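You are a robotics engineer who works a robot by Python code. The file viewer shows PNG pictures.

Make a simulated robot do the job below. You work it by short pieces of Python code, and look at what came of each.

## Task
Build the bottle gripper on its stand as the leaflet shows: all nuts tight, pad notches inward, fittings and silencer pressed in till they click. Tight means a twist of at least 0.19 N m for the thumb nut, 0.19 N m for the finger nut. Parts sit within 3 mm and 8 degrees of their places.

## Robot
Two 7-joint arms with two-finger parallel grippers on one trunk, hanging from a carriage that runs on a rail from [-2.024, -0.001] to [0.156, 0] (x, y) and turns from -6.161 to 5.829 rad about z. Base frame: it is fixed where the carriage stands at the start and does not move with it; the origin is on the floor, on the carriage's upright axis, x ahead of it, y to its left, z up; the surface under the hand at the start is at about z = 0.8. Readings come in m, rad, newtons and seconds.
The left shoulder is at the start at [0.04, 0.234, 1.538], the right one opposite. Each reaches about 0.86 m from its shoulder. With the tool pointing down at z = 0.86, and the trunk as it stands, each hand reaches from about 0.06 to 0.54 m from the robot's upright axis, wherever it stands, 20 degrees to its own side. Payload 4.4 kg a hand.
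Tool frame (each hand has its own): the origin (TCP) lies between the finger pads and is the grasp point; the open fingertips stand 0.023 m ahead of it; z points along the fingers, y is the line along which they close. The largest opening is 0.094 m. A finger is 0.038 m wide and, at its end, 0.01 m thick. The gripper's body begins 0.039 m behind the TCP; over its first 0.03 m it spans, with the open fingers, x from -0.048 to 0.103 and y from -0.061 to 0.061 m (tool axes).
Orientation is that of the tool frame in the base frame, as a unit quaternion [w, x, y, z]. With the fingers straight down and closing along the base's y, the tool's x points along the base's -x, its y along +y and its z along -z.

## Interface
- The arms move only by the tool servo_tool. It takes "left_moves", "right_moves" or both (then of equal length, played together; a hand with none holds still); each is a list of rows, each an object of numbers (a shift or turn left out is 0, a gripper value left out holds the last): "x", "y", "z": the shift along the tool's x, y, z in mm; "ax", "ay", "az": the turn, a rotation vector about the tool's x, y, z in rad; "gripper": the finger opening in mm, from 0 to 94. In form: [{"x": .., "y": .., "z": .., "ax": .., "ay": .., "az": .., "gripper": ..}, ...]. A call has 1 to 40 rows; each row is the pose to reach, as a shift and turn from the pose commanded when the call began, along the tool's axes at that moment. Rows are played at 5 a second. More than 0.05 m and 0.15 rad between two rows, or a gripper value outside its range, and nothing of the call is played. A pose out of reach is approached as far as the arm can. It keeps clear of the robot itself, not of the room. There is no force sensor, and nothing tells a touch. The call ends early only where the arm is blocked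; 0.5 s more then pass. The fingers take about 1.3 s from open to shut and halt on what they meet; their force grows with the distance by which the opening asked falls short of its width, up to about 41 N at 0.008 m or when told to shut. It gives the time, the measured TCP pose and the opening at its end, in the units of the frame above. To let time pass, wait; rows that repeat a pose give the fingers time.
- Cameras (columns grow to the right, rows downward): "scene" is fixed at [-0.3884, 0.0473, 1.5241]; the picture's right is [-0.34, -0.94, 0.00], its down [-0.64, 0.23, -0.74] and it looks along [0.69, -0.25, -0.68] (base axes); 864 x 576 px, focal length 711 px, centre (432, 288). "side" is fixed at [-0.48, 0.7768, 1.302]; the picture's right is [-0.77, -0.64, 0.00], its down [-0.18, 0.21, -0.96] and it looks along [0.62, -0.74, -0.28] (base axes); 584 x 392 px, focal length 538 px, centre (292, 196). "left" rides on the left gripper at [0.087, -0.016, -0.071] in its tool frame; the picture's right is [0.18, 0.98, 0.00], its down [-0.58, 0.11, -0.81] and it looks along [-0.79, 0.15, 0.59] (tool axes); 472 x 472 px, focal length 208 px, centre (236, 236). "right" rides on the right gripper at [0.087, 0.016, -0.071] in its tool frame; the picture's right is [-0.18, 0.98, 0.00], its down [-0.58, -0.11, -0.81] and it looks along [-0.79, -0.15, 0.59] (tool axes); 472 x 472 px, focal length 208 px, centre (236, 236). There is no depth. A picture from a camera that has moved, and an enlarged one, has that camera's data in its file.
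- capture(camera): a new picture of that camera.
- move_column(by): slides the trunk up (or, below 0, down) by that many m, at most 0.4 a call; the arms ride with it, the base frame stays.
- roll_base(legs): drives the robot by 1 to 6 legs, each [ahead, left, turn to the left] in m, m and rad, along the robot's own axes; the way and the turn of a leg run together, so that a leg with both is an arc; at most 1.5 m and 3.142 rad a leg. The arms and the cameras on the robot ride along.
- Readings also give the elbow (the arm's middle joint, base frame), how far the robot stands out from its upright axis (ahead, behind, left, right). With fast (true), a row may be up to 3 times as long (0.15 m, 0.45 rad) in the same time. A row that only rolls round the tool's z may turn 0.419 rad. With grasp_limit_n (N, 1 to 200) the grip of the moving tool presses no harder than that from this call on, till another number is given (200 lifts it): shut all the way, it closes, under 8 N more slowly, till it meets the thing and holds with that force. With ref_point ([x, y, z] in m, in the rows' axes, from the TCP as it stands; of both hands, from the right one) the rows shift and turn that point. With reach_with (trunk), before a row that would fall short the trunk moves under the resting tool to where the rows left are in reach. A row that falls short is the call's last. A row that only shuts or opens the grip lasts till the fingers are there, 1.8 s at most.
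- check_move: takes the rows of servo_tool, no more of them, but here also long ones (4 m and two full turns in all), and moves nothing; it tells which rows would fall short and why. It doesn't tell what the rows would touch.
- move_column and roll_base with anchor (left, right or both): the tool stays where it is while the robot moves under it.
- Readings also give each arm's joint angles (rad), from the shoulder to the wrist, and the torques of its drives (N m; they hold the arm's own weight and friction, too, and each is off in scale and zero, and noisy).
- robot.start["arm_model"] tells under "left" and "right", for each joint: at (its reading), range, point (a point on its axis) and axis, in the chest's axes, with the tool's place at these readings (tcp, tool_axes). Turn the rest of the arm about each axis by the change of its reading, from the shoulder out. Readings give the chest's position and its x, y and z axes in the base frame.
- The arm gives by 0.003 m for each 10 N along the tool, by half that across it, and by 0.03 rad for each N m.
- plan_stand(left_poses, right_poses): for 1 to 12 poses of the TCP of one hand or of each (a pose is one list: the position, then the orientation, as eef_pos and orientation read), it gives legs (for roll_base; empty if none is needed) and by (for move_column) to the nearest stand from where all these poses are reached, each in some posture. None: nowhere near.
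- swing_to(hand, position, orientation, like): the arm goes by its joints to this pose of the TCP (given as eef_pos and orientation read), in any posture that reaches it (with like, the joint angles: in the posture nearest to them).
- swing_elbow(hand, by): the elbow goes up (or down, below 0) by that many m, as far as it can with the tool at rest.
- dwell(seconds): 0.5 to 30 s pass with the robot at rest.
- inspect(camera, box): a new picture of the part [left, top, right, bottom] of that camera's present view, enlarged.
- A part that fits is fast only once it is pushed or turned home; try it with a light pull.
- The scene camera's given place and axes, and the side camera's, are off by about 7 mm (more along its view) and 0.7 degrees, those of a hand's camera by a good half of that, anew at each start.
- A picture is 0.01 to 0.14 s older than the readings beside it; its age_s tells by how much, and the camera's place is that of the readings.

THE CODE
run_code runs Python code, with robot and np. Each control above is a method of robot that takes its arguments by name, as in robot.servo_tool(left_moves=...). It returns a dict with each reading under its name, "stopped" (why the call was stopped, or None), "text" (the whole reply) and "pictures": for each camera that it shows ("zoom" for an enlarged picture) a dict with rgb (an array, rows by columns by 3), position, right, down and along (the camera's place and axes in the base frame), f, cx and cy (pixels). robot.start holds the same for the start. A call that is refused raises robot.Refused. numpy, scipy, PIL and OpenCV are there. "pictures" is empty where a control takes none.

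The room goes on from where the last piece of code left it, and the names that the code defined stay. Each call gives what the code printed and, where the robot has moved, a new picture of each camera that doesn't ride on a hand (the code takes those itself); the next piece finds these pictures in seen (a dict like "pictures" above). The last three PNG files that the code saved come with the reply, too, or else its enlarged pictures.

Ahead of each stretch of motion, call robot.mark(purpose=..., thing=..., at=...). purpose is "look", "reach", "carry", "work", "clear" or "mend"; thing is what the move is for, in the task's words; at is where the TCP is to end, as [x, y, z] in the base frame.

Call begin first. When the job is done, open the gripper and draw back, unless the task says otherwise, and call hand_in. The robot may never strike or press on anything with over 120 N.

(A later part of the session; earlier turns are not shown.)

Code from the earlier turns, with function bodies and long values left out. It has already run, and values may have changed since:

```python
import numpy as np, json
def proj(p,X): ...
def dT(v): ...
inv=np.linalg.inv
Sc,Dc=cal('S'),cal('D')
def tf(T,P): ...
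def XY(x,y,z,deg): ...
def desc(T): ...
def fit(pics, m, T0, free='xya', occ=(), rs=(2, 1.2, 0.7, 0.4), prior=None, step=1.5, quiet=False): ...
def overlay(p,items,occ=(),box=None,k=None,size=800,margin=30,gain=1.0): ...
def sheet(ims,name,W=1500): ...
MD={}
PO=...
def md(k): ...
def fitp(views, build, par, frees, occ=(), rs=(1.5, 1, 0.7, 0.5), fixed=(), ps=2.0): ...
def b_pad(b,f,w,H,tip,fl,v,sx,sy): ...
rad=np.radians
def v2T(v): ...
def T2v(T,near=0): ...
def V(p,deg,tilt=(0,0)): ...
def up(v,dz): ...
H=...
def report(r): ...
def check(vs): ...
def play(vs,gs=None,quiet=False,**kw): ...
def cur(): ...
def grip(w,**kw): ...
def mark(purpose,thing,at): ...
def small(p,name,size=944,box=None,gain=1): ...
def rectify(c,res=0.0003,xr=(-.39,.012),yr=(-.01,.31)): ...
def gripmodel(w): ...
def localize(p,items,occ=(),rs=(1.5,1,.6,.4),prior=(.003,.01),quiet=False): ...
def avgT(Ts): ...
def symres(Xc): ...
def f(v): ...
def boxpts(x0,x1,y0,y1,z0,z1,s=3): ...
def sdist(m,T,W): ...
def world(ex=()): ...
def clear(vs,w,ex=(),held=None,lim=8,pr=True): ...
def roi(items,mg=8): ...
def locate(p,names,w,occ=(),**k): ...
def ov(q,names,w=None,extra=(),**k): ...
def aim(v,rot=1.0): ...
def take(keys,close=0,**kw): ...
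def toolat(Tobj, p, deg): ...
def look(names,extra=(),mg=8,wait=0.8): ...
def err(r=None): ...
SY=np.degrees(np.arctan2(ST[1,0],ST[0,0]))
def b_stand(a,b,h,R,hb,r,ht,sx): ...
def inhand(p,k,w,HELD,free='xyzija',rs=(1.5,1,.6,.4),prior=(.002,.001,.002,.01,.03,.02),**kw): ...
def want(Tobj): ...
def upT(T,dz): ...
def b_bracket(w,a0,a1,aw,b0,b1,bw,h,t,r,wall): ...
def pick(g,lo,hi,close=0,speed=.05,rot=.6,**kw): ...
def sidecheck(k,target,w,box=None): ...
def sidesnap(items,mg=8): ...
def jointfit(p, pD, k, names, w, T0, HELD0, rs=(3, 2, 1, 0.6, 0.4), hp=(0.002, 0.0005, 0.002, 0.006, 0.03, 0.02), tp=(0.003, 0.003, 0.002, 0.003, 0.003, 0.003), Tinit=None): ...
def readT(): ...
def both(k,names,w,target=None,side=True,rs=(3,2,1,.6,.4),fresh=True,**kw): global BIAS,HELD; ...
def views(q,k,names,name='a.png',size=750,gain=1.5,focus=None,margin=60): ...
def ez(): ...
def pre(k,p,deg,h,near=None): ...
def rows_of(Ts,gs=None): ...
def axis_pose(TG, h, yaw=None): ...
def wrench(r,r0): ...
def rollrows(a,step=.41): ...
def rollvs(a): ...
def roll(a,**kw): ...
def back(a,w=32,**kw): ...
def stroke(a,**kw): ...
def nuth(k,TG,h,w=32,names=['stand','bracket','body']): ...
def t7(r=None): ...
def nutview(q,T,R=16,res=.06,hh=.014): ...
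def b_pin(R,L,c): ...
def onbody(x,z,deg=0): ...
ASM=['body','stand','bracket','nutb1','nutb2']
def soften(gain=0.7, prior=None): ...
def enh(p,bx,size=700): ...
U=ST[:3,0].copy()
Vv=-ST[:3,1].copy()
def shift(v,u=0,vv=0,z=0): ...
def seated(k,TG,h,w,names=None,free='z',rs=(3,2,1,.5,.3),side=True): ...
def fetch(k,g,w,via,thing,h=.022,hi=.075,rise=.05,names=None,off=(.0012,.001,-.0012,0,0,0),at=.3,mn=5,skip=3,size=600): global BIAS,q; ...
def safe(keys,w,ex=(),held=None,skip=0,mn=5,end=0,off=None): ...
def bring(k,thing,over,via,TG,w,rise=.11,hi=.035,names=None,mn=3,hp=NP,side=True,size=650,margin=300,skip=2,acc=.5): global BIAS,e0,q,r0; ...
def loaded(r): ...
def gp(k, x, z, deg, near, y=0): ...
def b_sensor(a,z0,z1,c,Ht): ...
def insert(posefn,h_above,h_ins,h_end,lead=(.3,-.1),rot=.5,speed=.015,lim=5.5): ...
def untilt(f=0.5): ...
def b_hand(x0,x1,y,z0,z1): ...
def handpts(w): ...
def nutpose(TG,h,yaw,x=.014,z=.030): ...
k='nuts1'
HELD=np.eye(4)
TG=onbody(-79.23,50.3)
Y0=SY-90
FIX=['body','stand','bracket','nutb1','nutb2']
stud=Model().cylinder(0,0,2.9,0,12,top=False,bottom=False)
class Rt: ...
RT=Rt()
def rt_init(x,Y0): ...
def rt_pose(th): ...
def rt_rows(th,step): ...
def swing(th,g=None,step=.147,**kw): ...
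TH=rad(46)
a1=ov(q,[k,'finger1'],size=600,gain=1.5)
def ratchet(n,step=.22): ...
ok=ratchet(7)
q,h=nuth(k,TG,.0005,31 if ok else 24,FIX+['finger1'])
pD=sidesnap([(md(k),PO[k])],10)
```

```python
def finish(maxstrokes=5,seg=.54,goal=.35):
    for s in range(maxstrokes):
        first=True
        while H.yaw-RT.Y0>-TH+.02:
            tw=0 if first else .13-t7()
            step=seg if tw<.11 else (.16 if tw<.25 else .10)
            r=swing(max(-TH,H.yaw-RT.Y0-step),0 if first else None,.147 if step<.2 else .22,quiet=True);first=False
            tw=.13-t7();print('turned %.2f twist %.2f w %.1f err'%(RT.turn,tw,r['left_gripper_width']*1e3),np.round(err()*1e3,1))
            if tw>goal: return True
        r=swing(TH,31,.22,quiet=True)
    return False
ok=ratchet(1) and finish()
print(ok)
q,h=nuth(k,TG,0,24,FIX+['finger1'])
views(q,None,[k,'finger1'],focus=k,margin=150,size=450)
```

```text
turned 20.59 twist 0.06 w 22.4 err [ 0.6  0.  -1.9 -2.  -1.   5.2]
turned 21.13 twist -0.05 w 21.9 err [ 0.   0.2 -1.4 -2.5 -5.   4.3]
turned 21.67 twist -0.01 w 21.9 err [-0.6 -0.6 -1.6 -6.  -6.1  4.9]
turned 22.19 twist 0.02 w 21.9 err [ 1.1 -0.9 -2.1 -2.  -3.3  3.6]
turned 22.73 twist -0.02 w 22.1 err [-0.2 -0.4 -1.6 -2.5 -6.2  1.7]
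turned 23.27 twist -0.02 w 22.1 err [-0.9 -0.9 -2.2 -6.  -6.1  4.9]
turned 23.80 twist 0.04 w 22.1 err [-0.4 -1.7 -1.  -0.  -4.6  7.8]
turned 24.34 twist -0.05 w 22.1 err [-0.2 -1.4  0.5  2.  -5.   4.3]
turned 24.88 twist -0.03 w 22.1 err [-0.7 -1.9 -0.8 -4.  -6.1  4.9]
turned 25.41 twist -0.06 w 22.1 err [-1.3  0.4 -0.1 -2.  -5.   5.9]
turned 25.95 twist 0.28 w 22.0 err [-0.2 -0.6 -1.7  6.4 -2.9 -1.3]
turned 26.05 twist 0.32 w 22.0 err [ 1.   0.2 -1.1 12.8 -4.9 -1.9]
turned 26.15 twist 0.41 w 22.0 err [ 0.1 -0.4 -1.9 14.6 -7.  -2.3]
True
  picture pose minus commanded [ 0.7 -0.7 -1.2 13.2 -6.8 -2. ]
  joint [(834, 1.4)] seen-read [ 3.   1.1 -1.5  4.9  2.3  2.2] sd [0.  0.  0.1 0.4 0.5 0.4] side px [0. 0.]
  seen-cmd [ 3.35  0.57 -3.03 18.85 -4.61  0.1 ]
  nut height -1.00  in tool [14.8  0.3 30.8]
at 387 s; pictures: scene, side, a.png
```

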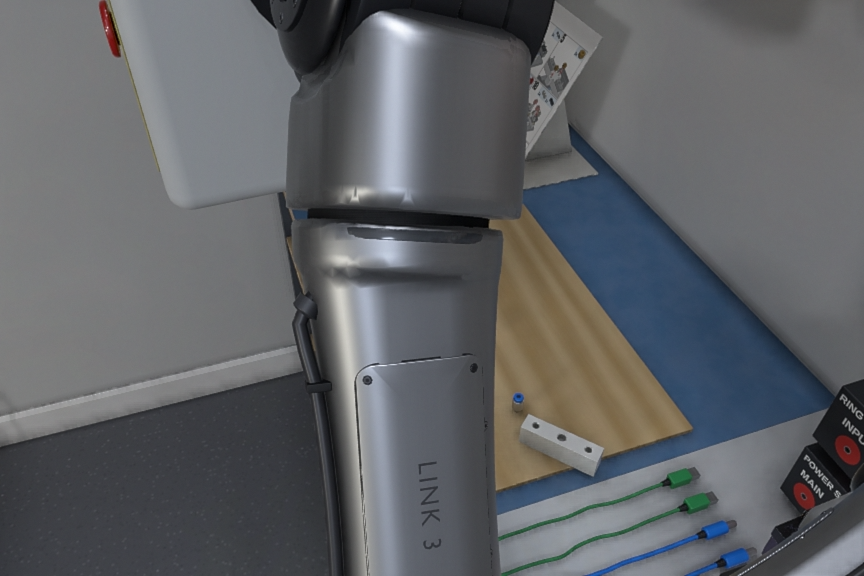

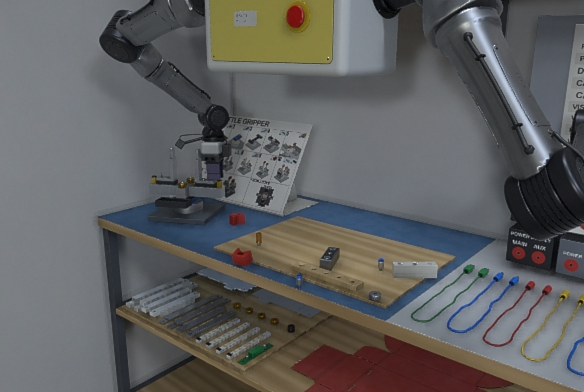

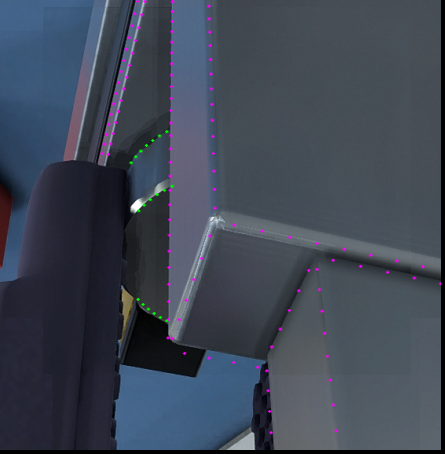

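```python
PO[k]=upT(TG,-.0006);ASM.append(k)
mark('clear','finger nut',up(cur(),.06))
r=grip(31)
k='nuts2';YW=105
PO[k]=fit([Sc,Dc],md(k),PO[k],'xyzij',rs=(1.2,.8,.5));print(desc(PO[k]));PO[k][:3,:3]=np.eye(3)
g=gp(k,13.3,30,YW,YW)
fetch(k,g,38,[V([.42,-.25,.985],65)],'finger nut',names=[k],rise=.05,size=500,at=.3,skip=2,off=(.0008,.001,-.0015,0,0,0),mn=4)
```

```text
t 388.1 pos [ 698.6 -287.6  942.9] yaw 30.5 err mm [ 0.2  0.  -1.7] mrad [ 3.9 -7.5 -0.3] w 31.1 q [0.07, 1.39, -0.83, 1.71, 1.2, -0.87, -0.7] tau [7.67, 18.34, 6.67, 2.46, 0.18, 0.04, 0.07] chest 1.4131 
  fit n [149, 142] med px 0.30 inl 0.96 d [-0.08  0.13  0.26  2.63 -5.68  0.  ]
pos [  30.87 -102.17  804.46] yaw -0.00 zaxis [-0.0057 -0.0026  1.    ]
clearance {}
clearance {'nuts2': (6.4, 'finger', 0.5), 'board': (5.3, 'finger', 1.0)}
t 392.9 pos [  32.1 -116.2  857.1] yaw 105.0 err mm [-1.4 -0.2 -0.9] mrad [-0.8 -4.4  0.9] w 37.9 q [-0.11, -0.04, -1.24, 1.59, -0.13, -1.6, 1.46] tau [1.23, -10.17, -0.81, 8.81, 0.23, -0.04, 0.09] chest 1.4135 
  picture pose minus commanded [-1.9 -1.5 -0.5  0.1 -2.5 -1.7]
  joint [(148, 0.52)] seen-read [ 0.2  0.1 -0.8 -0.   0.6  0.4] sd [0.2 0.2 0.4 3.  2.9 2.9] side px [0. 0.]
  seen-cmd [-1.48 -0.75 -1.51 -0.36 -2.82 -0.08]
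  in tool pos [14.54  2.68 51.95] yaw 104.98 zaxis [-0.0027 -0.0007 -1.    ]
at 393 s; pictures: scene, side, a.png
```

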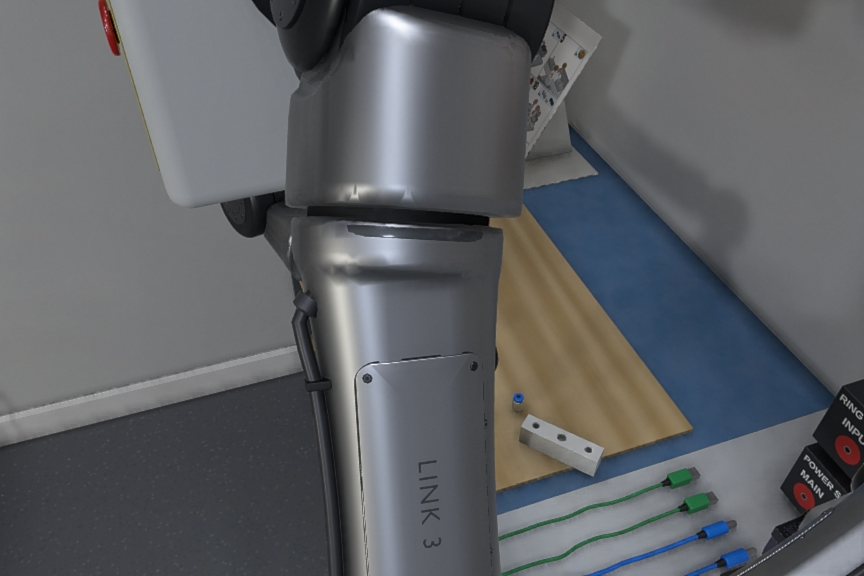

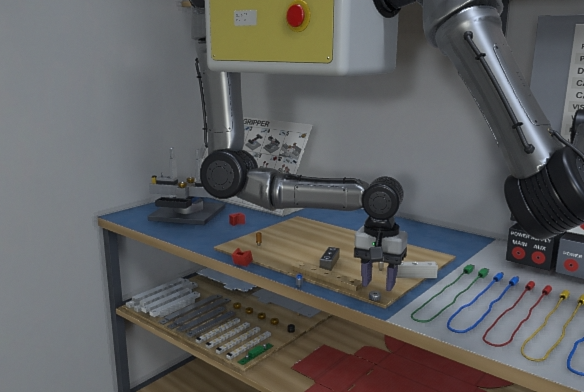

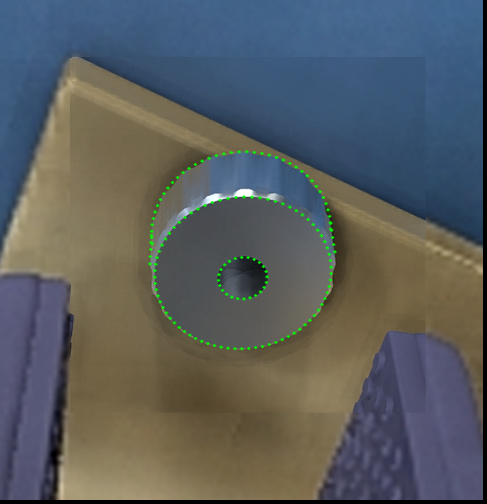

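```python
r=pick(g,21,27,speed=.04)
HELD=np.eye(4);HELD[:3,:3]=np.diag([1,-1,-1]);HELD[:3,3]=[.014,0,.030]
TG=onbody(79.23,50.3);Y0=SY+90
OFFS=np.array([.0038,.0026,-.003,0.002,-.002,.002])
bring(k,'finger nut',axis_pose(TG,.0195,Y0+25)-OFFS,[V([.42,-.2,.99],150),V([.72,-.16,1.07],215)],TG,25,hi=.10,rise=.10,margin=250,size=700,names=FIX+['finger1','nuts1'])
oc=[(gripmodel(25),H.seen),(md(k),PO[k])]+[(md(j),PO[j]) for j in FIX]
T=fit([q,H.pD],MD['finger'],PO['finger2'],'xya',occ=oc,rs=(1,.6,.4));print(desc(inv(PO['finger2'])@T));PO['finger2']=T
T=fit([q,H.pD],stud,TG,'xy',occ=oc[:2],rs=(1,.6,.4),step=.7);print('stud',desc(inv(TG)@T));print(H.last['left_elbow'])
```

```text
t 394.8 pos [  34.4 -113.5  834.8] yaw 105.0 err mm [-0.7  1.3 -1.2] mrad [-1.  -5.2 -2. ] w 37.9 q [-0.12, -0.04, -1.23, 1.52, -0.13, -1.53, 1.47] tau [1.14, -10.11, -1.14, 8.59, 0.09, 0.02, 0.15] chest 1.4135 
t 395.5 pos [  34.4 -113.5  834.8] yaw 105.0 err mm [-0.7  1.3 -1.2] mrad [-1.  -5.2 -2. ] w 22.5 q [-0.12, -0.04, -1.23, 1.53, -0.13, -1.53, 1.47] tau [1.41, -10.38, -1.02, 8.33, 0.17, -0.05, 0.13] chest 1.4135 
clearance {'finger2': (11.9, 'rail', 1.0)}
t 403.2 pos [ 860.6 -200.6  960.9] yaw 231.3 err mm [-0.4 -0.7 -3.3] mrad [-3.7 -7.4 -0.6] w 22.3 q [-0.42, 0.8, 0.6, 1.38, 0.88, -1.47, 1.88] tau [2.93, 18.08, 6.73, 5.48, 0.08, -0.05, 0.19] chest 1.4118 
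  picture pose minus commanded [-0.8  0.  -2.9 -2.6 -6.3  1.4]
  joint [(707, 1.04), (113, 0.64), (38, 0.49), (169, 0.68)] seen-read [ 4.3  4.1 -0.8  5.8  2.2  0.6] sd [0.1 0.1 0.1 0.6 1.1 0.9] side px [ 0.  -0.5]
  seen-cmd [ 3.67  3.79 -3.91  2.62 -4.68  1.01]
  in hand pos [12.03  0.06 29.87] yaw 0.00 zaxis [-0.0033  0.0003 -1.    ]
  PART vs target pos [ 2.17  1.92 18.73] yaw -155.07 zaxis [0.0032 0.0045 1.    ]
  fit n [440, 472] med px 0.91 inl 0.77 d [ 0.63 -0.08  0.    0.    0.   -3.45]
pos [ 0.63 -0.08  0.  ] yaw -0.20 zaxis [0. 0. 1.]
  fit n [34, 34] med px 0.63 inl 0.96 d [-0.24 -0.11  0.    0.    0.    0.  ]
stud pos [-0.24 -0.11  0.  ] yaw 0.00 zaxis [0. 0. 1.]
[0.6626, 0.0545, 1.1726]
at 403 s; pictures: scene, side, a.png
```

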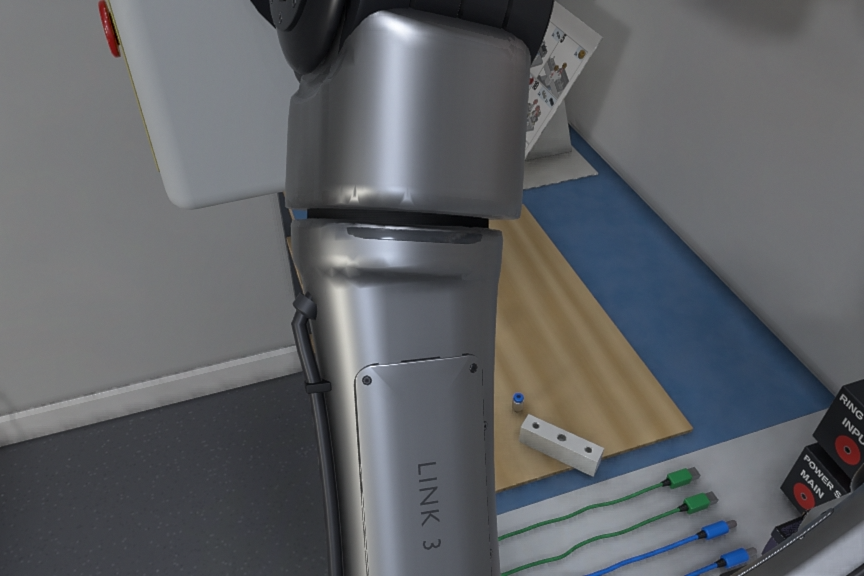

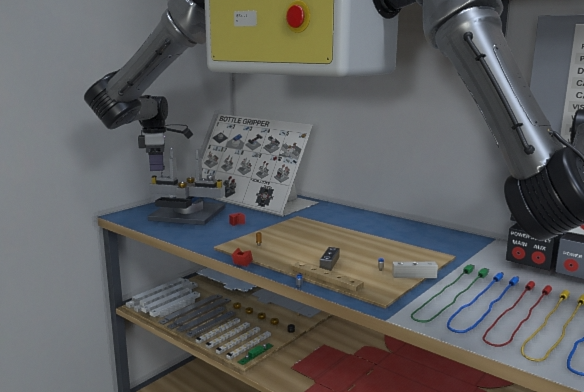

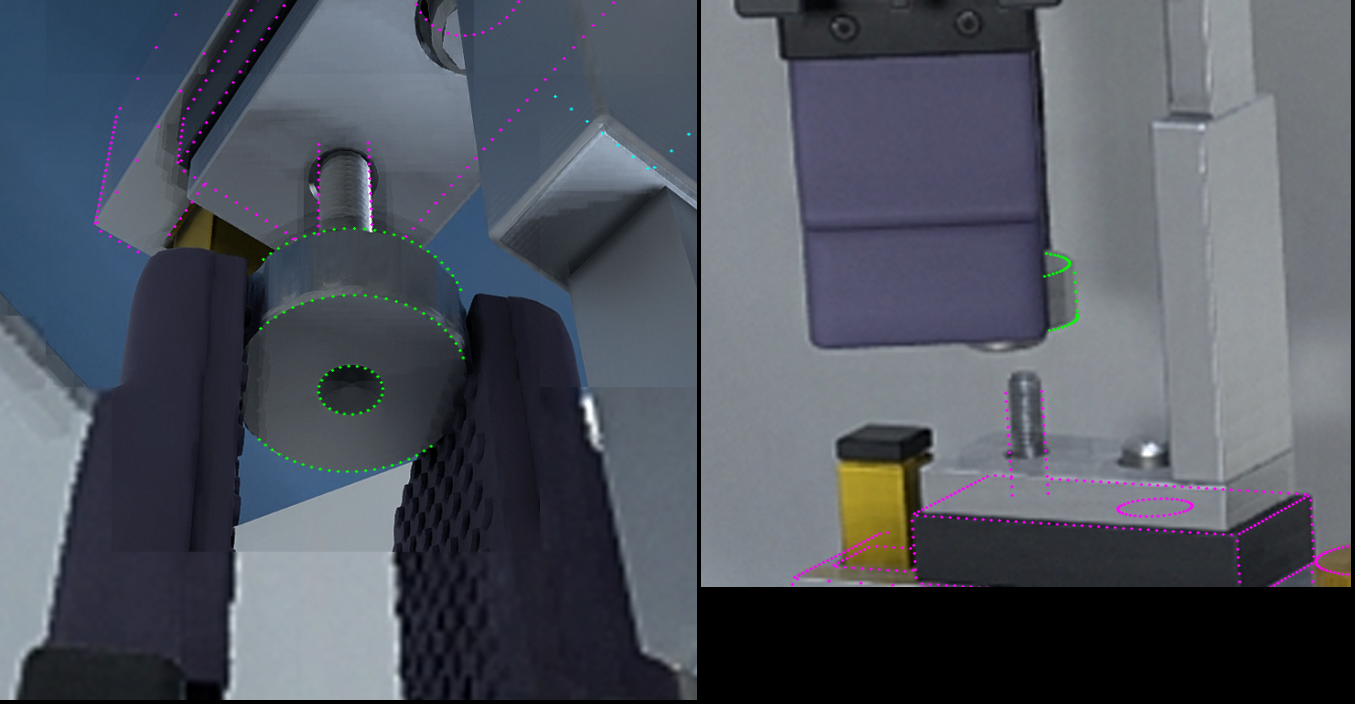

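```python
TG=TG@dT([-.00015,-.0001,0,0,0,0]);soften(.8);HELD[:3,:3]=np.diag([1,-1,-1])
r=insert(lambda h:axis_pose(TG,h),.0152,[.009],.0008)
FN=FIX+['finger2','finger1']
q=both(k,FN,25,target=TG,rs=(2,1,.6,.4),hp=(.002,.0005,.002,.006,.1,.0001))
views(q,k,FN,focus=k,margin=200,size=550)
```

```text
F [0.1 1.  0.6] dz 1.3
t 405.3 pos [ 859.5 -202.8  945.7] yaw 231.4 err mm [-0.3 -0.2 -0.4] mrad [ 0.6 -0.3  1.5] w 22.3 q [-0.39, 0.79, 0.56, 1.34, 0.87, -1.44, 1.87] tau [3.63, 15.74, 5.87, 4.92, 0.33, 0.7, 0.1] chest 1.4119 
    F [-1.9  3.5  7. ] dz 2.7
  picture pose minus commanded [ 0.1 -0.6 -0.4  0.2 -1.8  0.2]
  joint [(1092, 1.29), (114, 0.6), (37, 0.48), (647, 0.66)] seen-read [ 3.9  3.9 -0.6  5.3 -0.8 -2.2] sd [0.  0.1 0.1 0.4 0.6 0.3] side px [ 0.1 -0.5]
  seen-cmd [ 3.77  3.5  -1.01  5.65 -1.87 -1.35]
  in hand pos [11.72  0.12 30.14] yaw -0.00 zaxis [ 0.0042  0.0002 -1.    ]
  PART vs target pos [0.33 0.18 3.24] yaw -155.04 zaxis [-0.0057 -0.0009  1.    ]
at 405 s; pictures: scene, side, a.png
```

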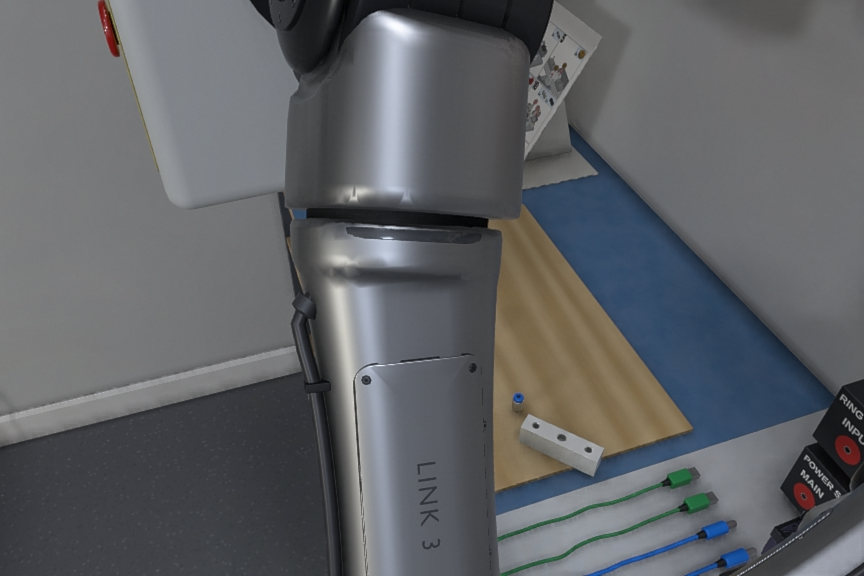

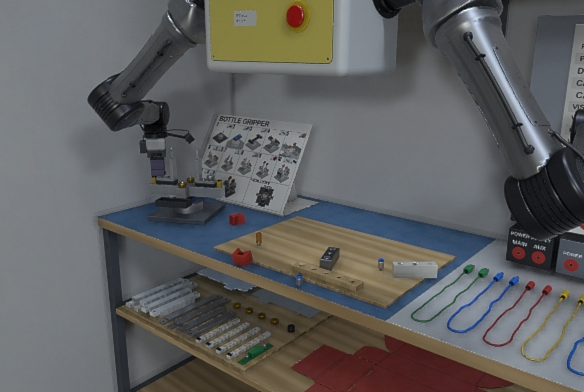

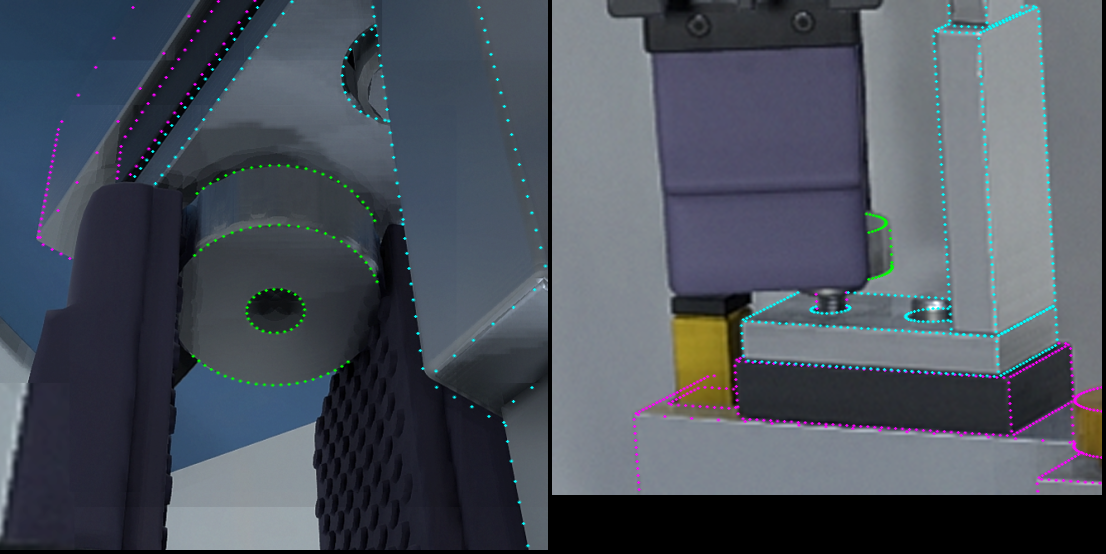

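```python
rt_init(HELD[0,3],Y0)
mark('work','finger nut',cur())
print(check(rt_rows(rad(-45),.15)+[rt_pose(a) for a in np.linspace(-.7,.8,10)]))
r=swing(rad(-37))
dx=.0146-RT.x;RT.T0=RT.T0@dT([-dx,0,0,0,0,0]);RT.x=.0146;TH=rad(44.5)
r=swing(TH,31,.22,grasp_limit_n=34)
q,h=nuth(k,TG,.003,31,FN);clear([T2v(H.seen,H.yaw)]*2,31,ex=[k])
a1=ov(q,[k,'finger2'],size=550,gain=1.5)
r=swing(-TH,0,.22)
q,h=nuth(k,TG,.003,24,FN);clear([T2v(H.seen,H.yaw)]*2,31,ex=[k])
sheet([a1,ov(q,[k,'finger2'],size=550,gain=1.5)],'a.png')
```

```text
every row is in reach
t 407.5 pos [ 863.3 -213.   945.8] yaw 169.8 err mm [-0.7  0.8 -0.3] mrad [ 2.2 -0.3 -1.6] w 22.3 q [-0.45, 0.93, 0.4, 1.3, 1.04, -1.31, 0.89] tau [4.51, 16.8, 5.94, 4.55, 0.45, 0.73, 0.13] chest 1.4128 
t 410.1 pos [ 856.8 -199.9  943.8] yaw 251.2 err mm [-0.4 -2.  -2.3] mrad [ 0.6 -8.8  3.2] w 31.3 q [-0.37, 0.74, 0.62, 1.35, 0.81, -1.48, 2.18] tau [3.23, 17.25, 6.58, 6.34, 0.06, -0.04, 0.12] chest 1.4116 
  picture pose minus commanded [-0.6 -2.  -2.6  0.5 -5.4  3.8]
  joint [(1176, 1.32)] seen-read [ 3.5  3.8 -1.  -2.5  0.9 -0.9] sd [0.  0.1 0.1 0.4 0.6 0.4] side px [0. 0.]
  seen-cmd [ 3.    1.77 -3.42 -1.98 -6.19  2.59]
  nut height 3.34  in tool [12.9 -0.1 27.7]
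clearance {'finger2': (2.9, 'body', 0.0), 'pin1': (5.3, 'finger', 1.0), 'sensor2': (5.0, 'finger', 0.0)}
t 412.9 pos [ 865.  -215.4  943.6] yaw 161.8 err mm [-1.3  0.8 -2.5] mrad [-6.2  0.5  4.2] w 22.3 q [-0.44, 0.95, 0.37, 1.28, 1.06, -1.29, 0.75] tau [3.71, 19.36, 7.53, 4.44, -0.05, 0.61, 0.14] chest 1.4126 
<string>:16: RuntimeWarning: Mean of empty slice.
numpy/_core/_methods.py:144: RuntimeWarning: invalid value encountered in scalar divide
  ret = ret.dtype.type(ret / rcount)
  picture pose minus commanded [ 0.   0.5 -2.5 -2.9  0.9  5. ]
  joint [(1008, 1.13)] seen-read [ 3.5  2.8 -0.7 12.7 -1.5 -1.7] sd [0.  0.  0.1 0.5 0.4 0.6] side px [0. 0.]
  seen-cmd [ 2.87  3.4  -3.2   8.11 -0.76  2.9 ]
  nut height 3.33  in tool [13.8  0.1 27.9]
clearance {'finger2': (3.6, 'body', 1.0), 'pin1': (6.3, 'finger', 0.0), 'sensor2': (5.3, 'finger', 1.0)}
at 413 s; pictures: scene, side, a.png
```

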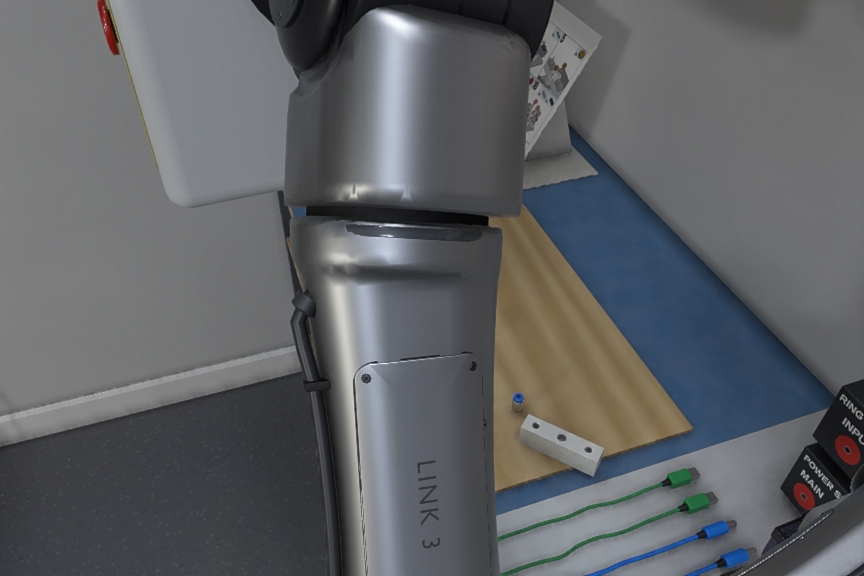

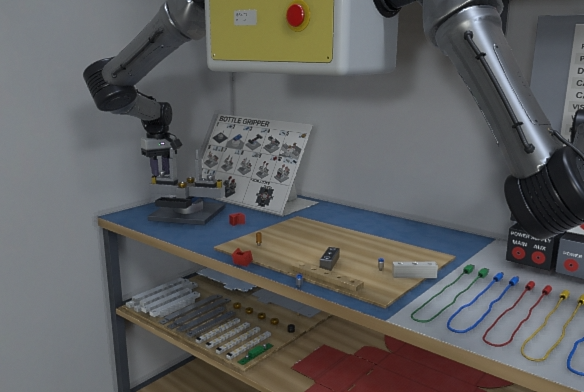

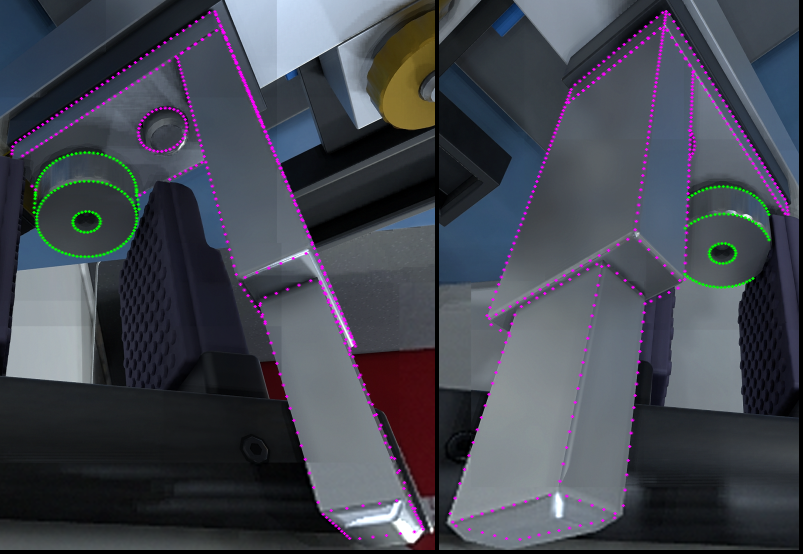

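```python
RT.T0=RT.T0.copy();RT.T0[:3,3]+=Vv*.0009+U*.0003
r=swing(TH,31,.22,quiet=True)
ok=ratchet(6)
q,h=nuth(k,TG,.0016,31 if ok else 24,FN);clear([T2v(H.seen,H.yaw)]*2,31,ex=[k])
if ok and h<.0022:
    n=int((25.3-RT.turn)//(2*TH));ok=ratchet(n)
    q,h=nuth(k,TG,-.0002,31 if ok else 24,FN)
views(q,None,[k,'finger2'],focus=k,margin=150,size=450)
```

```text
turned 4.18 twist 0.04 w 22.4 err [-1.3  0.4 -1.7 -1.9 -1.8  2.6]
turned 5.74 twist 0.05 w 22.0 err [-1.1 -1.1 -2.2 -1.9  0.5  4.2]
turned 7.29 twist 0.06 w 22.3 err [-0.6  0.1 -3.1 -3.9  0.8  6.2]
turned 8.84 twist -0.01 w 22.2 err [-0.7 -0.5 -2.9  0.1  0.5  4.2]
turned 10.40 twist 0.05 w 22.2 err [-0.8 -1.1 -1.5 -3.9  2.5  3.9]
turned 11.95 twist -0.07 w 22.3 err [-0.7  0.1 -1.4  0.1 -1.8  2.6]
  picture pose minus commanded [-1.  -0.8 -2.4 -0.2 -5.6  3.5]
  joint [(1070, 1.18)] seen-read [ 4.5  3.1 -0.1  3.9 -0.6 -1.8] sd [0.  0.  0.1 0.5 0.6 0.3] side px [0. 0.]
  seen-cmd [ 3.42  1.85 -2.76  4.11 -7.03  2.11]
  nut height 1.53  in tool [13.9  0.8 30.2]
clearance {'finger2': (4.2, 'body', 1.0), 'pin1': (6.2, 'finger', 0.0), 'sensor2': (5.7, 'finger', 1.0)}
turned 13.50 twist 0.05 w 22.4 err [-0.1  0.5 -2.9  4.   0.8  6.2]
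turned 15.06 twist -0.02 w 22.3 err [-1.8 -1.3 -1.  -6.2  2.5  3.9]
turned 16.61 twist 0.00 w 22.4 err [-0.5 -0.1 -2.2 -3.9  0.5  4.2]
turned 18.16 twist 0.06 w 21.9 err [ 0.2 -0.1 -2.2  2.1  0.5  4.2]
turned 19.72 twist -0.02 w 22.4 err [-0.3 -0.9 -2.5 -3.9  4.2  1.6]
turned 21.27 twist 0.07 w 22.4 err [ 0.6 -0.1 -1.4  0.1  1.9 -0. ]
turned 22.82 twist 0.04 w 22.1 err [ 0.2  1.2 -3.5  0.1  0.5  4.2]
turned 24.38 twist 0.07 w 22.5 err [-1.8 -0.9 -2.1  0.1  0.8  6.2]
  picture pose minus commanded [ 1.4 -0.  -1.6 -0.9 -2.5  3.2]
  joint [(789, 1.38)] seen-read [ 3.5  3.3 -2.2  9.9 -4.   5.6] sd [0.  0.1 0.1 0.5 0.7 0.4] side px [0. 0.]
  seen-cmd [ 5.05  3.47 -4.11  9.72 -7.21 10.48]
  nut height -0.25  in tool [15.9  1.7 30.7]
at 494 s; pictures: scene, side, a.png
```

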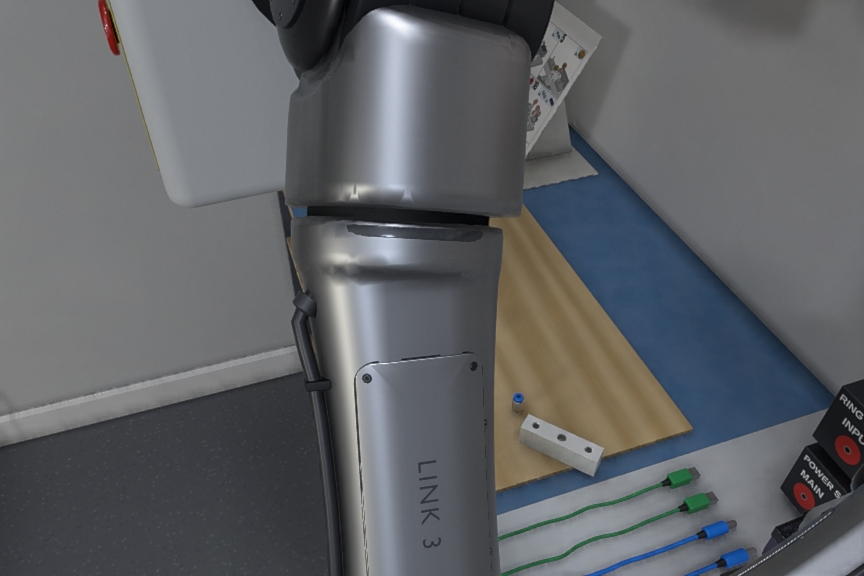

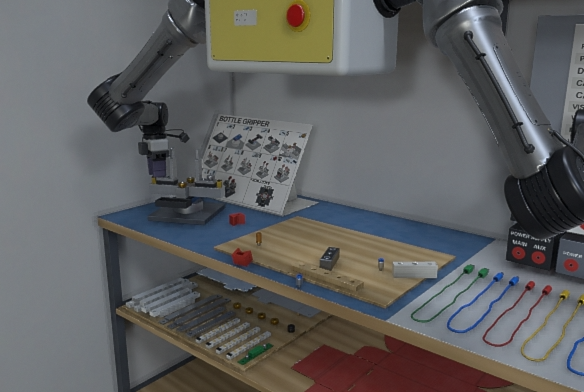

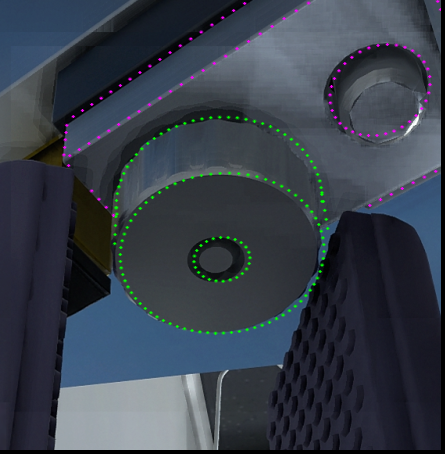

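```python
ok=finish(seg=.52);print(ok)
q,h=nuth(k,TG,-.0006,24,FN)
pD=sidesnap([(md(j),PO[j]) for j in('stand','body','finger1','finger2')])
for j in('stand','finger1','finger2'):
    T=fit([pD],md(j),PO[j],'z'+('y' if j=='stand' else 'xj'),occ=[(gripmodel(24),H.seen)]+[(md(i),PO[i]) for i in PO if i!=j],quiet=True);print(j,desc(inv(PO[j])@T))
sheet([small(pD,None,900,pD['box'],1.5)],'a.png')
```

```text
turned 24.90 twist 0.18 w 22.5 err [ 0.  -0.6 -1.9  1.8 -1.6  5.1]
turned 25.06 twist 0.31 w 22.5 err [-0.1  0.2 -2.6  5.5 -2.1  0.6]
turned 25.16 twist 0.22 w 22.5 err [-0.9 -0.5 -2.7 12.4 -1.6 -1.3]
turned 25.32 twist 0.42 w 22.3 err [-1.   1.  -2.3 15.4 -0.1  0.9]
True
  picture pose minus commanded [ 0.1 -0.3 -2.1 15.4  1.  -0.9]
  joint [(581, 1.04)] seen-read [ 4.1  2.8 -1.1  7.3  0.3 -0.8] sd [0.  0.  0.1 0.4 0.4 0.5] side px [0. 0.]
  seen-cmd [ 3.67  3.09 -3.31 22.66  0.7  -0.78]
  nut height -0.03  in tool [15.6  0.  31.1]
stand pos [ 0.   -0.14 -0.01] yaw -0.00 zaxis [0. 0. 1.]
finger1 pos [ 0.48 -0.   -0.04] yaw 0.00 zaxis [-0.0026 -0.      1.    ]
finger2 pos [-0.69  0.    0.53] yaw -0.00 zaxis [ 0.0047 -0.      1.    ]
at 498 s; pictures: scene, side, a.png
```

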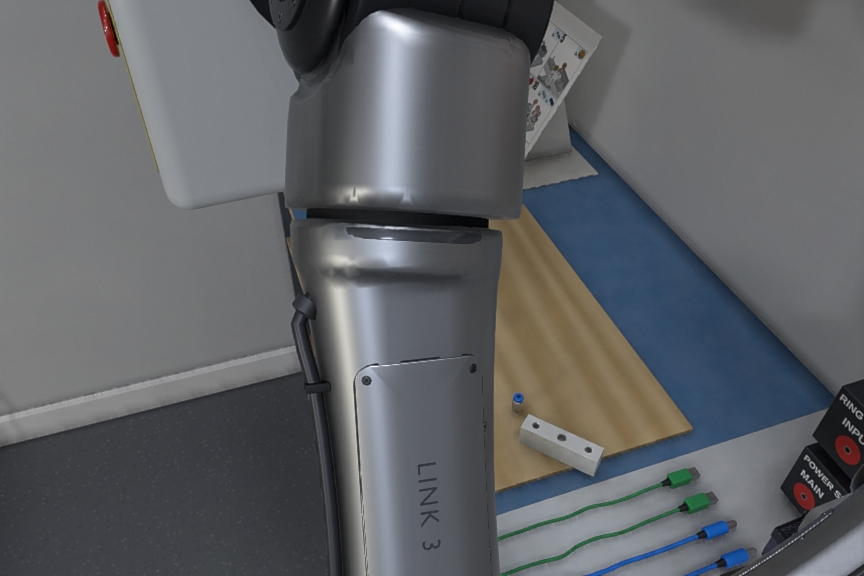

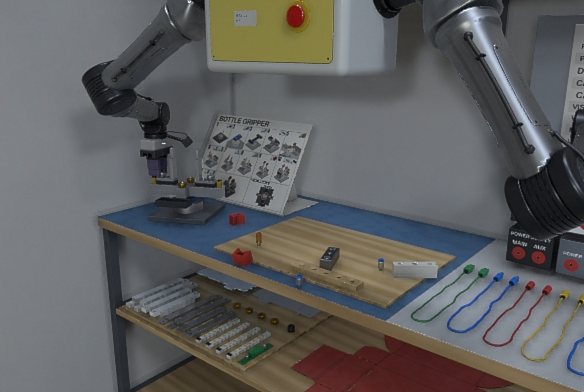

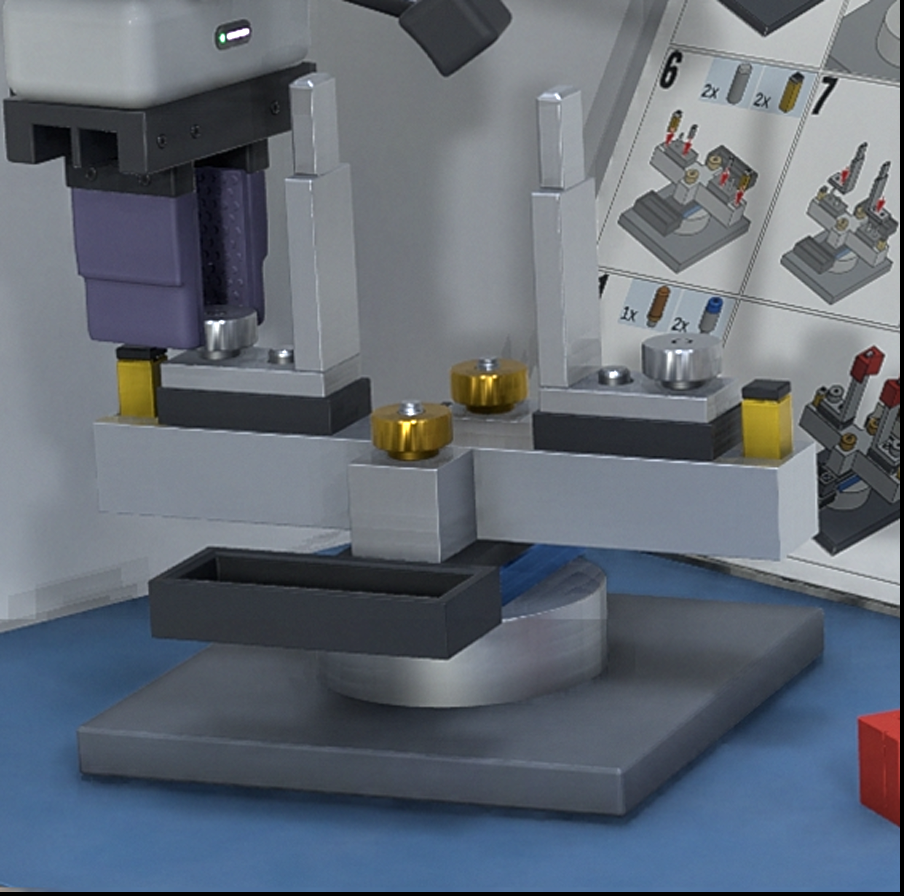

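```python
PO[k]=upT(TG,-.0006);ASM.append(k)
mark('clear','finger nut',up(cur(),.11))
r=grip(31)
k='pad1';PO[k][2,3]=.7966
g=gp(k,0,33,0,162)
fetch(k,g,54,[V([.69,-.27,1.065],180)],'pad',names=[k],rise=.125,h=.03,hi=.13,size=700,at=.45,skip=2,off=(.0025,.001,-.002,0,0,0),mn=4)
```

```text
t 499.5 pos [ 866.  -206.2  943.9] yaw 197.4 err mm [-1.1  0.5 -2.2] mrad [ 1.   0.2 -1.1] w 31.4 q [-0.45, 0.91, 0.43, 1.29, 1.03, -1.32, 1.34] tau [2.66, 17.95, 7.13, 4.74, 0.1, 0.04, 0.16] chest 1.4124 
clearance {}
clearance {'pad1': (8.0, 'finger', 0.33), 'body': (11.9, 'back', 1.0), 'table': (8.4, 'finger', 1.0)}
t 503.8 pos [ 606.6 -281.4  859.9] yaw 162.3 err mm [ 0.6 -0.8 -1.7] mrad [ 0.5 -1.7  2.3] w 54.3 q [-0.28, 0.78, -0.18, 1.69, 0.71, -1.26, 1.44] tau [4.85, 12.54, 6.08, 6.46, 0.14, 0.04, 0.17] chest 1.4139 
  picture pose minus commanded [-1.3 -0.7 -0.5 -2.1  1.2  4.5]
  joint [(191, 0.57)] seen-read [ 2.2  2.3 -1.7 -0.5 -0.  -0.5] sd [0.2 0.1 0.2 2.5 2.5 2.7] side px [0. 0.]
  seen-cmd [ 1.88  1.55 -2.78 -1.31 -0.27  2.93]
  in tool pos [-0.92 -0.26 62.22] yaw -0.07 zaxis [ 0.0027 -0.0012 -1.    ]
at 504 s; pictures: scene, side, a.png
```

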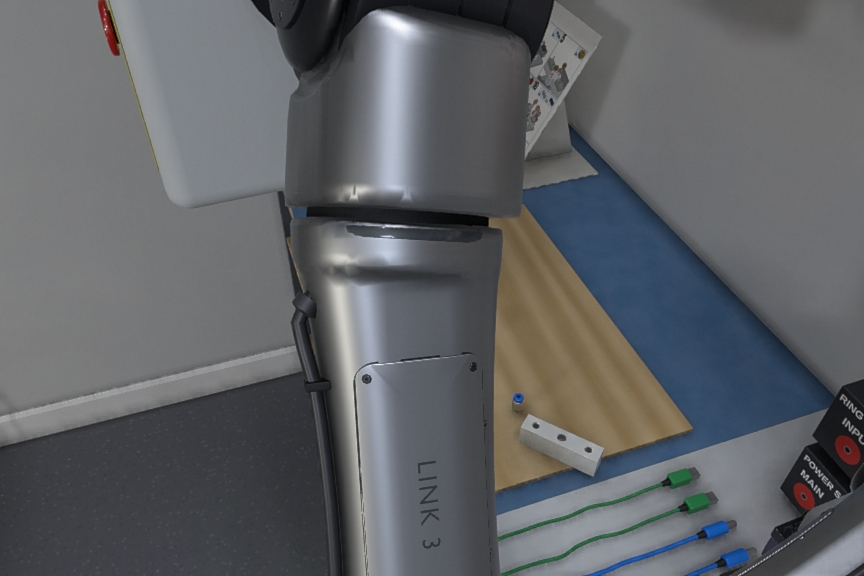

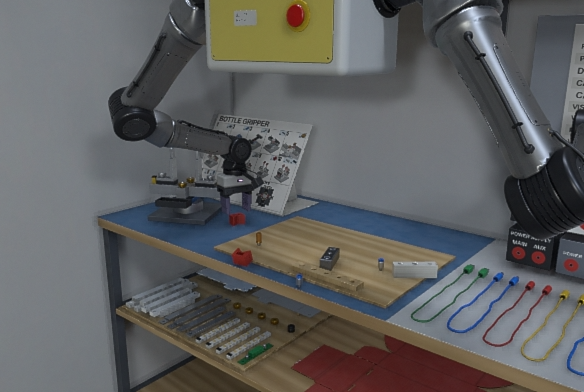

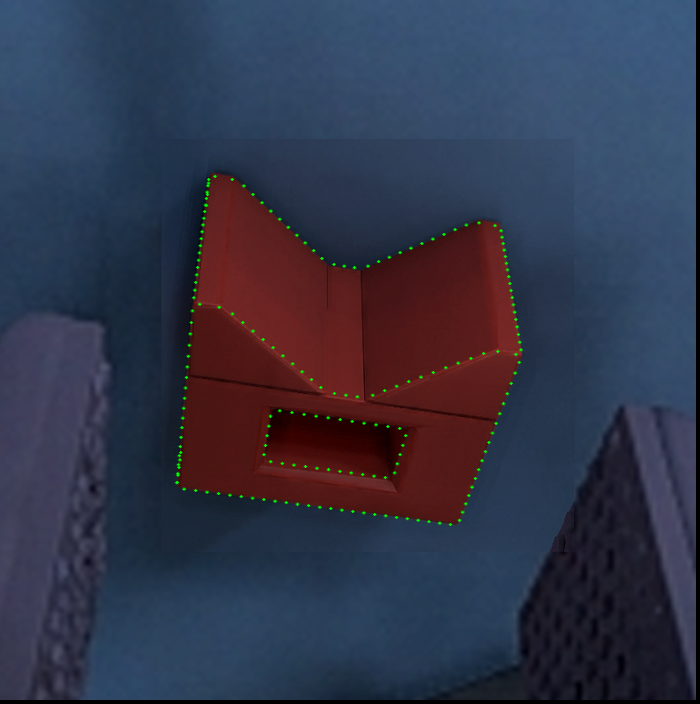

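```python
def b_pad2(b,f,w,H,tip,fl,v,sx,sy,ch):
    m=b_pad(b,f,w,H,tip,fl,v,sx,sy);p=[(-sx+ch,-sy+ch,H-ch),(-sx+ch,sy-ch,H-ch)]
    return m
T0=PO[k]@dT([-.0013,0,0,0,0,0])
pp=dict(b=9.4,f=9.1,w=19,H=27.4,tip=18.4,fl=3,v=2.3,sx=5.4,sy=9.5,ch=1)
MD['pad'],(PO[k],),P_pad=fitp([([q],T0)],b_pad2,pp,['xya'],[(gripmodel(54),H.seen)],rs=(.8,.5,.3),fixed=('ch','H'))
PO['pad2']=PO['pad2']@dT([-.0013,0,0,0,0,0])
sheet([ov(q,[k],size=600,gain=2)],'a.png')
```

```text
{'b': 9.72, 'f': 8.27, 'w': 18.96, 'tip': 18.14, 'fl': 3.01, 'v': 1.96, 'sx': 5.29, 'sy': 9.36} med 0.24 inl 0.94
    pos [ 609.19 -279.8   796.6 ] yaw 162.39 zaxis [0. 0. 1.]
at 504 s; pictures: a.png
```

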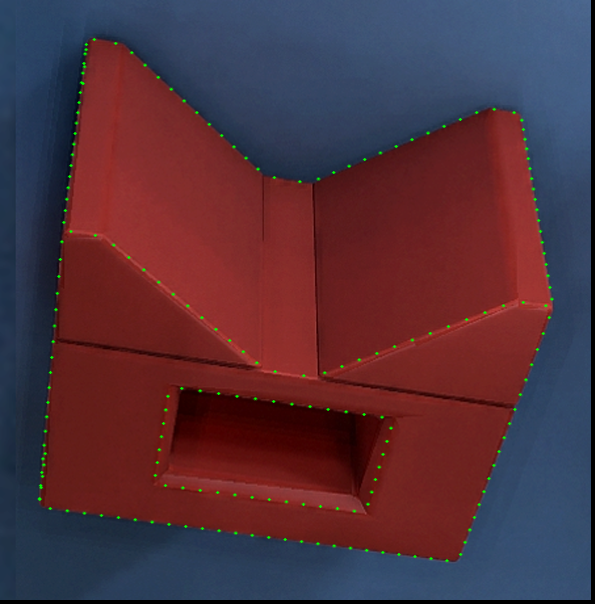

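```python
g=gp(k,0,33,0,162)
r=pick(g,34,39.5,speed=.05)
HELD=inv(v2T(g))@PO[k]
PO['finger2']=onbody(41.2,42,-.1)
TG=PO['finger2']@XY(0,0,.0703,180)
OFFS=np.array([.0038,.0027,-.003,0.002,-.002,.001])
ov_=T2v(upT(TG,.035)@inv(HELD),rad(207))-OFFS
FN=FIX+['finger1','finger2','nuts1','nuts2']
PP=(.002,.0005,.002,.004,.02,.004)
bring(k,'pad',ov_,[V([.64,-.265,1.07],180)],TG,38,hi=.022,hp=PP,rise=.14,margin=250,size=700,names=FN,skip=2)
```

```text
t 505.2 pos [ 607.3 -281.7  831.3] yaw 162.3 err mm [ 0.2 -0.5 -0.8] mrad [-2.4  0.2  3.2] w 54.3 q [-0.24, 0.74, -0.21, 1.58, 0.68, -1.2, 1.4] tau [5.04, 12.38, 5.64, 6.03, 0.25, 0.1, 0.09] chest 1.4139 
t 506.4 pos [ 607.5 -281.6  831.3] yaw 162.3 err mm [ 0.4 -0.4 -0.8] mrad [-2.4  0.2  3.2] w 37.5 q [-0.24, 0.74, -0.2, 1.58, 0.69, -1.2, 1.4] tau [5.49, 11.79, 5.44, 6.19, 0.13, 0.0, 0.13] chest 1.4139 
clearance {'finger2': (6.6, 'held', 1.0)}
t 509.6 pos [ 820.2 -227.3 1043.1] yaw 206.6 err mm [ 1.8  0.9 -1.6] mrad [ 0.8 -5.9  0.1] w 37.5 q [-0.6, 0.94, 0.63, 1.66, 1.06, -1.54, 1.72] tau [3.12, 15.92, 8.03, 4.51, 0.15, 0.06, 0.09] chest 1.4135 
  picture pose minus commanded [ 2.3  0.5 -1.1 -0.3 -6.7  1.4]
  joint [(1504, 1.01), (131, 0.9), (56, 0.89), (130, 0.81)] seen-read [ 3.   2.7 -0.8  4.5 -1.6 -0.2] sd [0.1 0.1 0.1 0.5 0.5 0.4] side px [-0.1 -0.4]
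  seen-cmd [ 5.02  3.38 -2.2   4.79 -7.9   0.47]
  in hand pos [ 1.33  0.09 32.67] yaw -0.03 zaxis [-0.0034  0.001  -1.    ]
  PART vs target pos [ 0.    0.03 36.13] yaw 0.18 zaxis [-0.0056 -0.0065  1.    ]
at 510 s; pictures: scene, side, a.png
```

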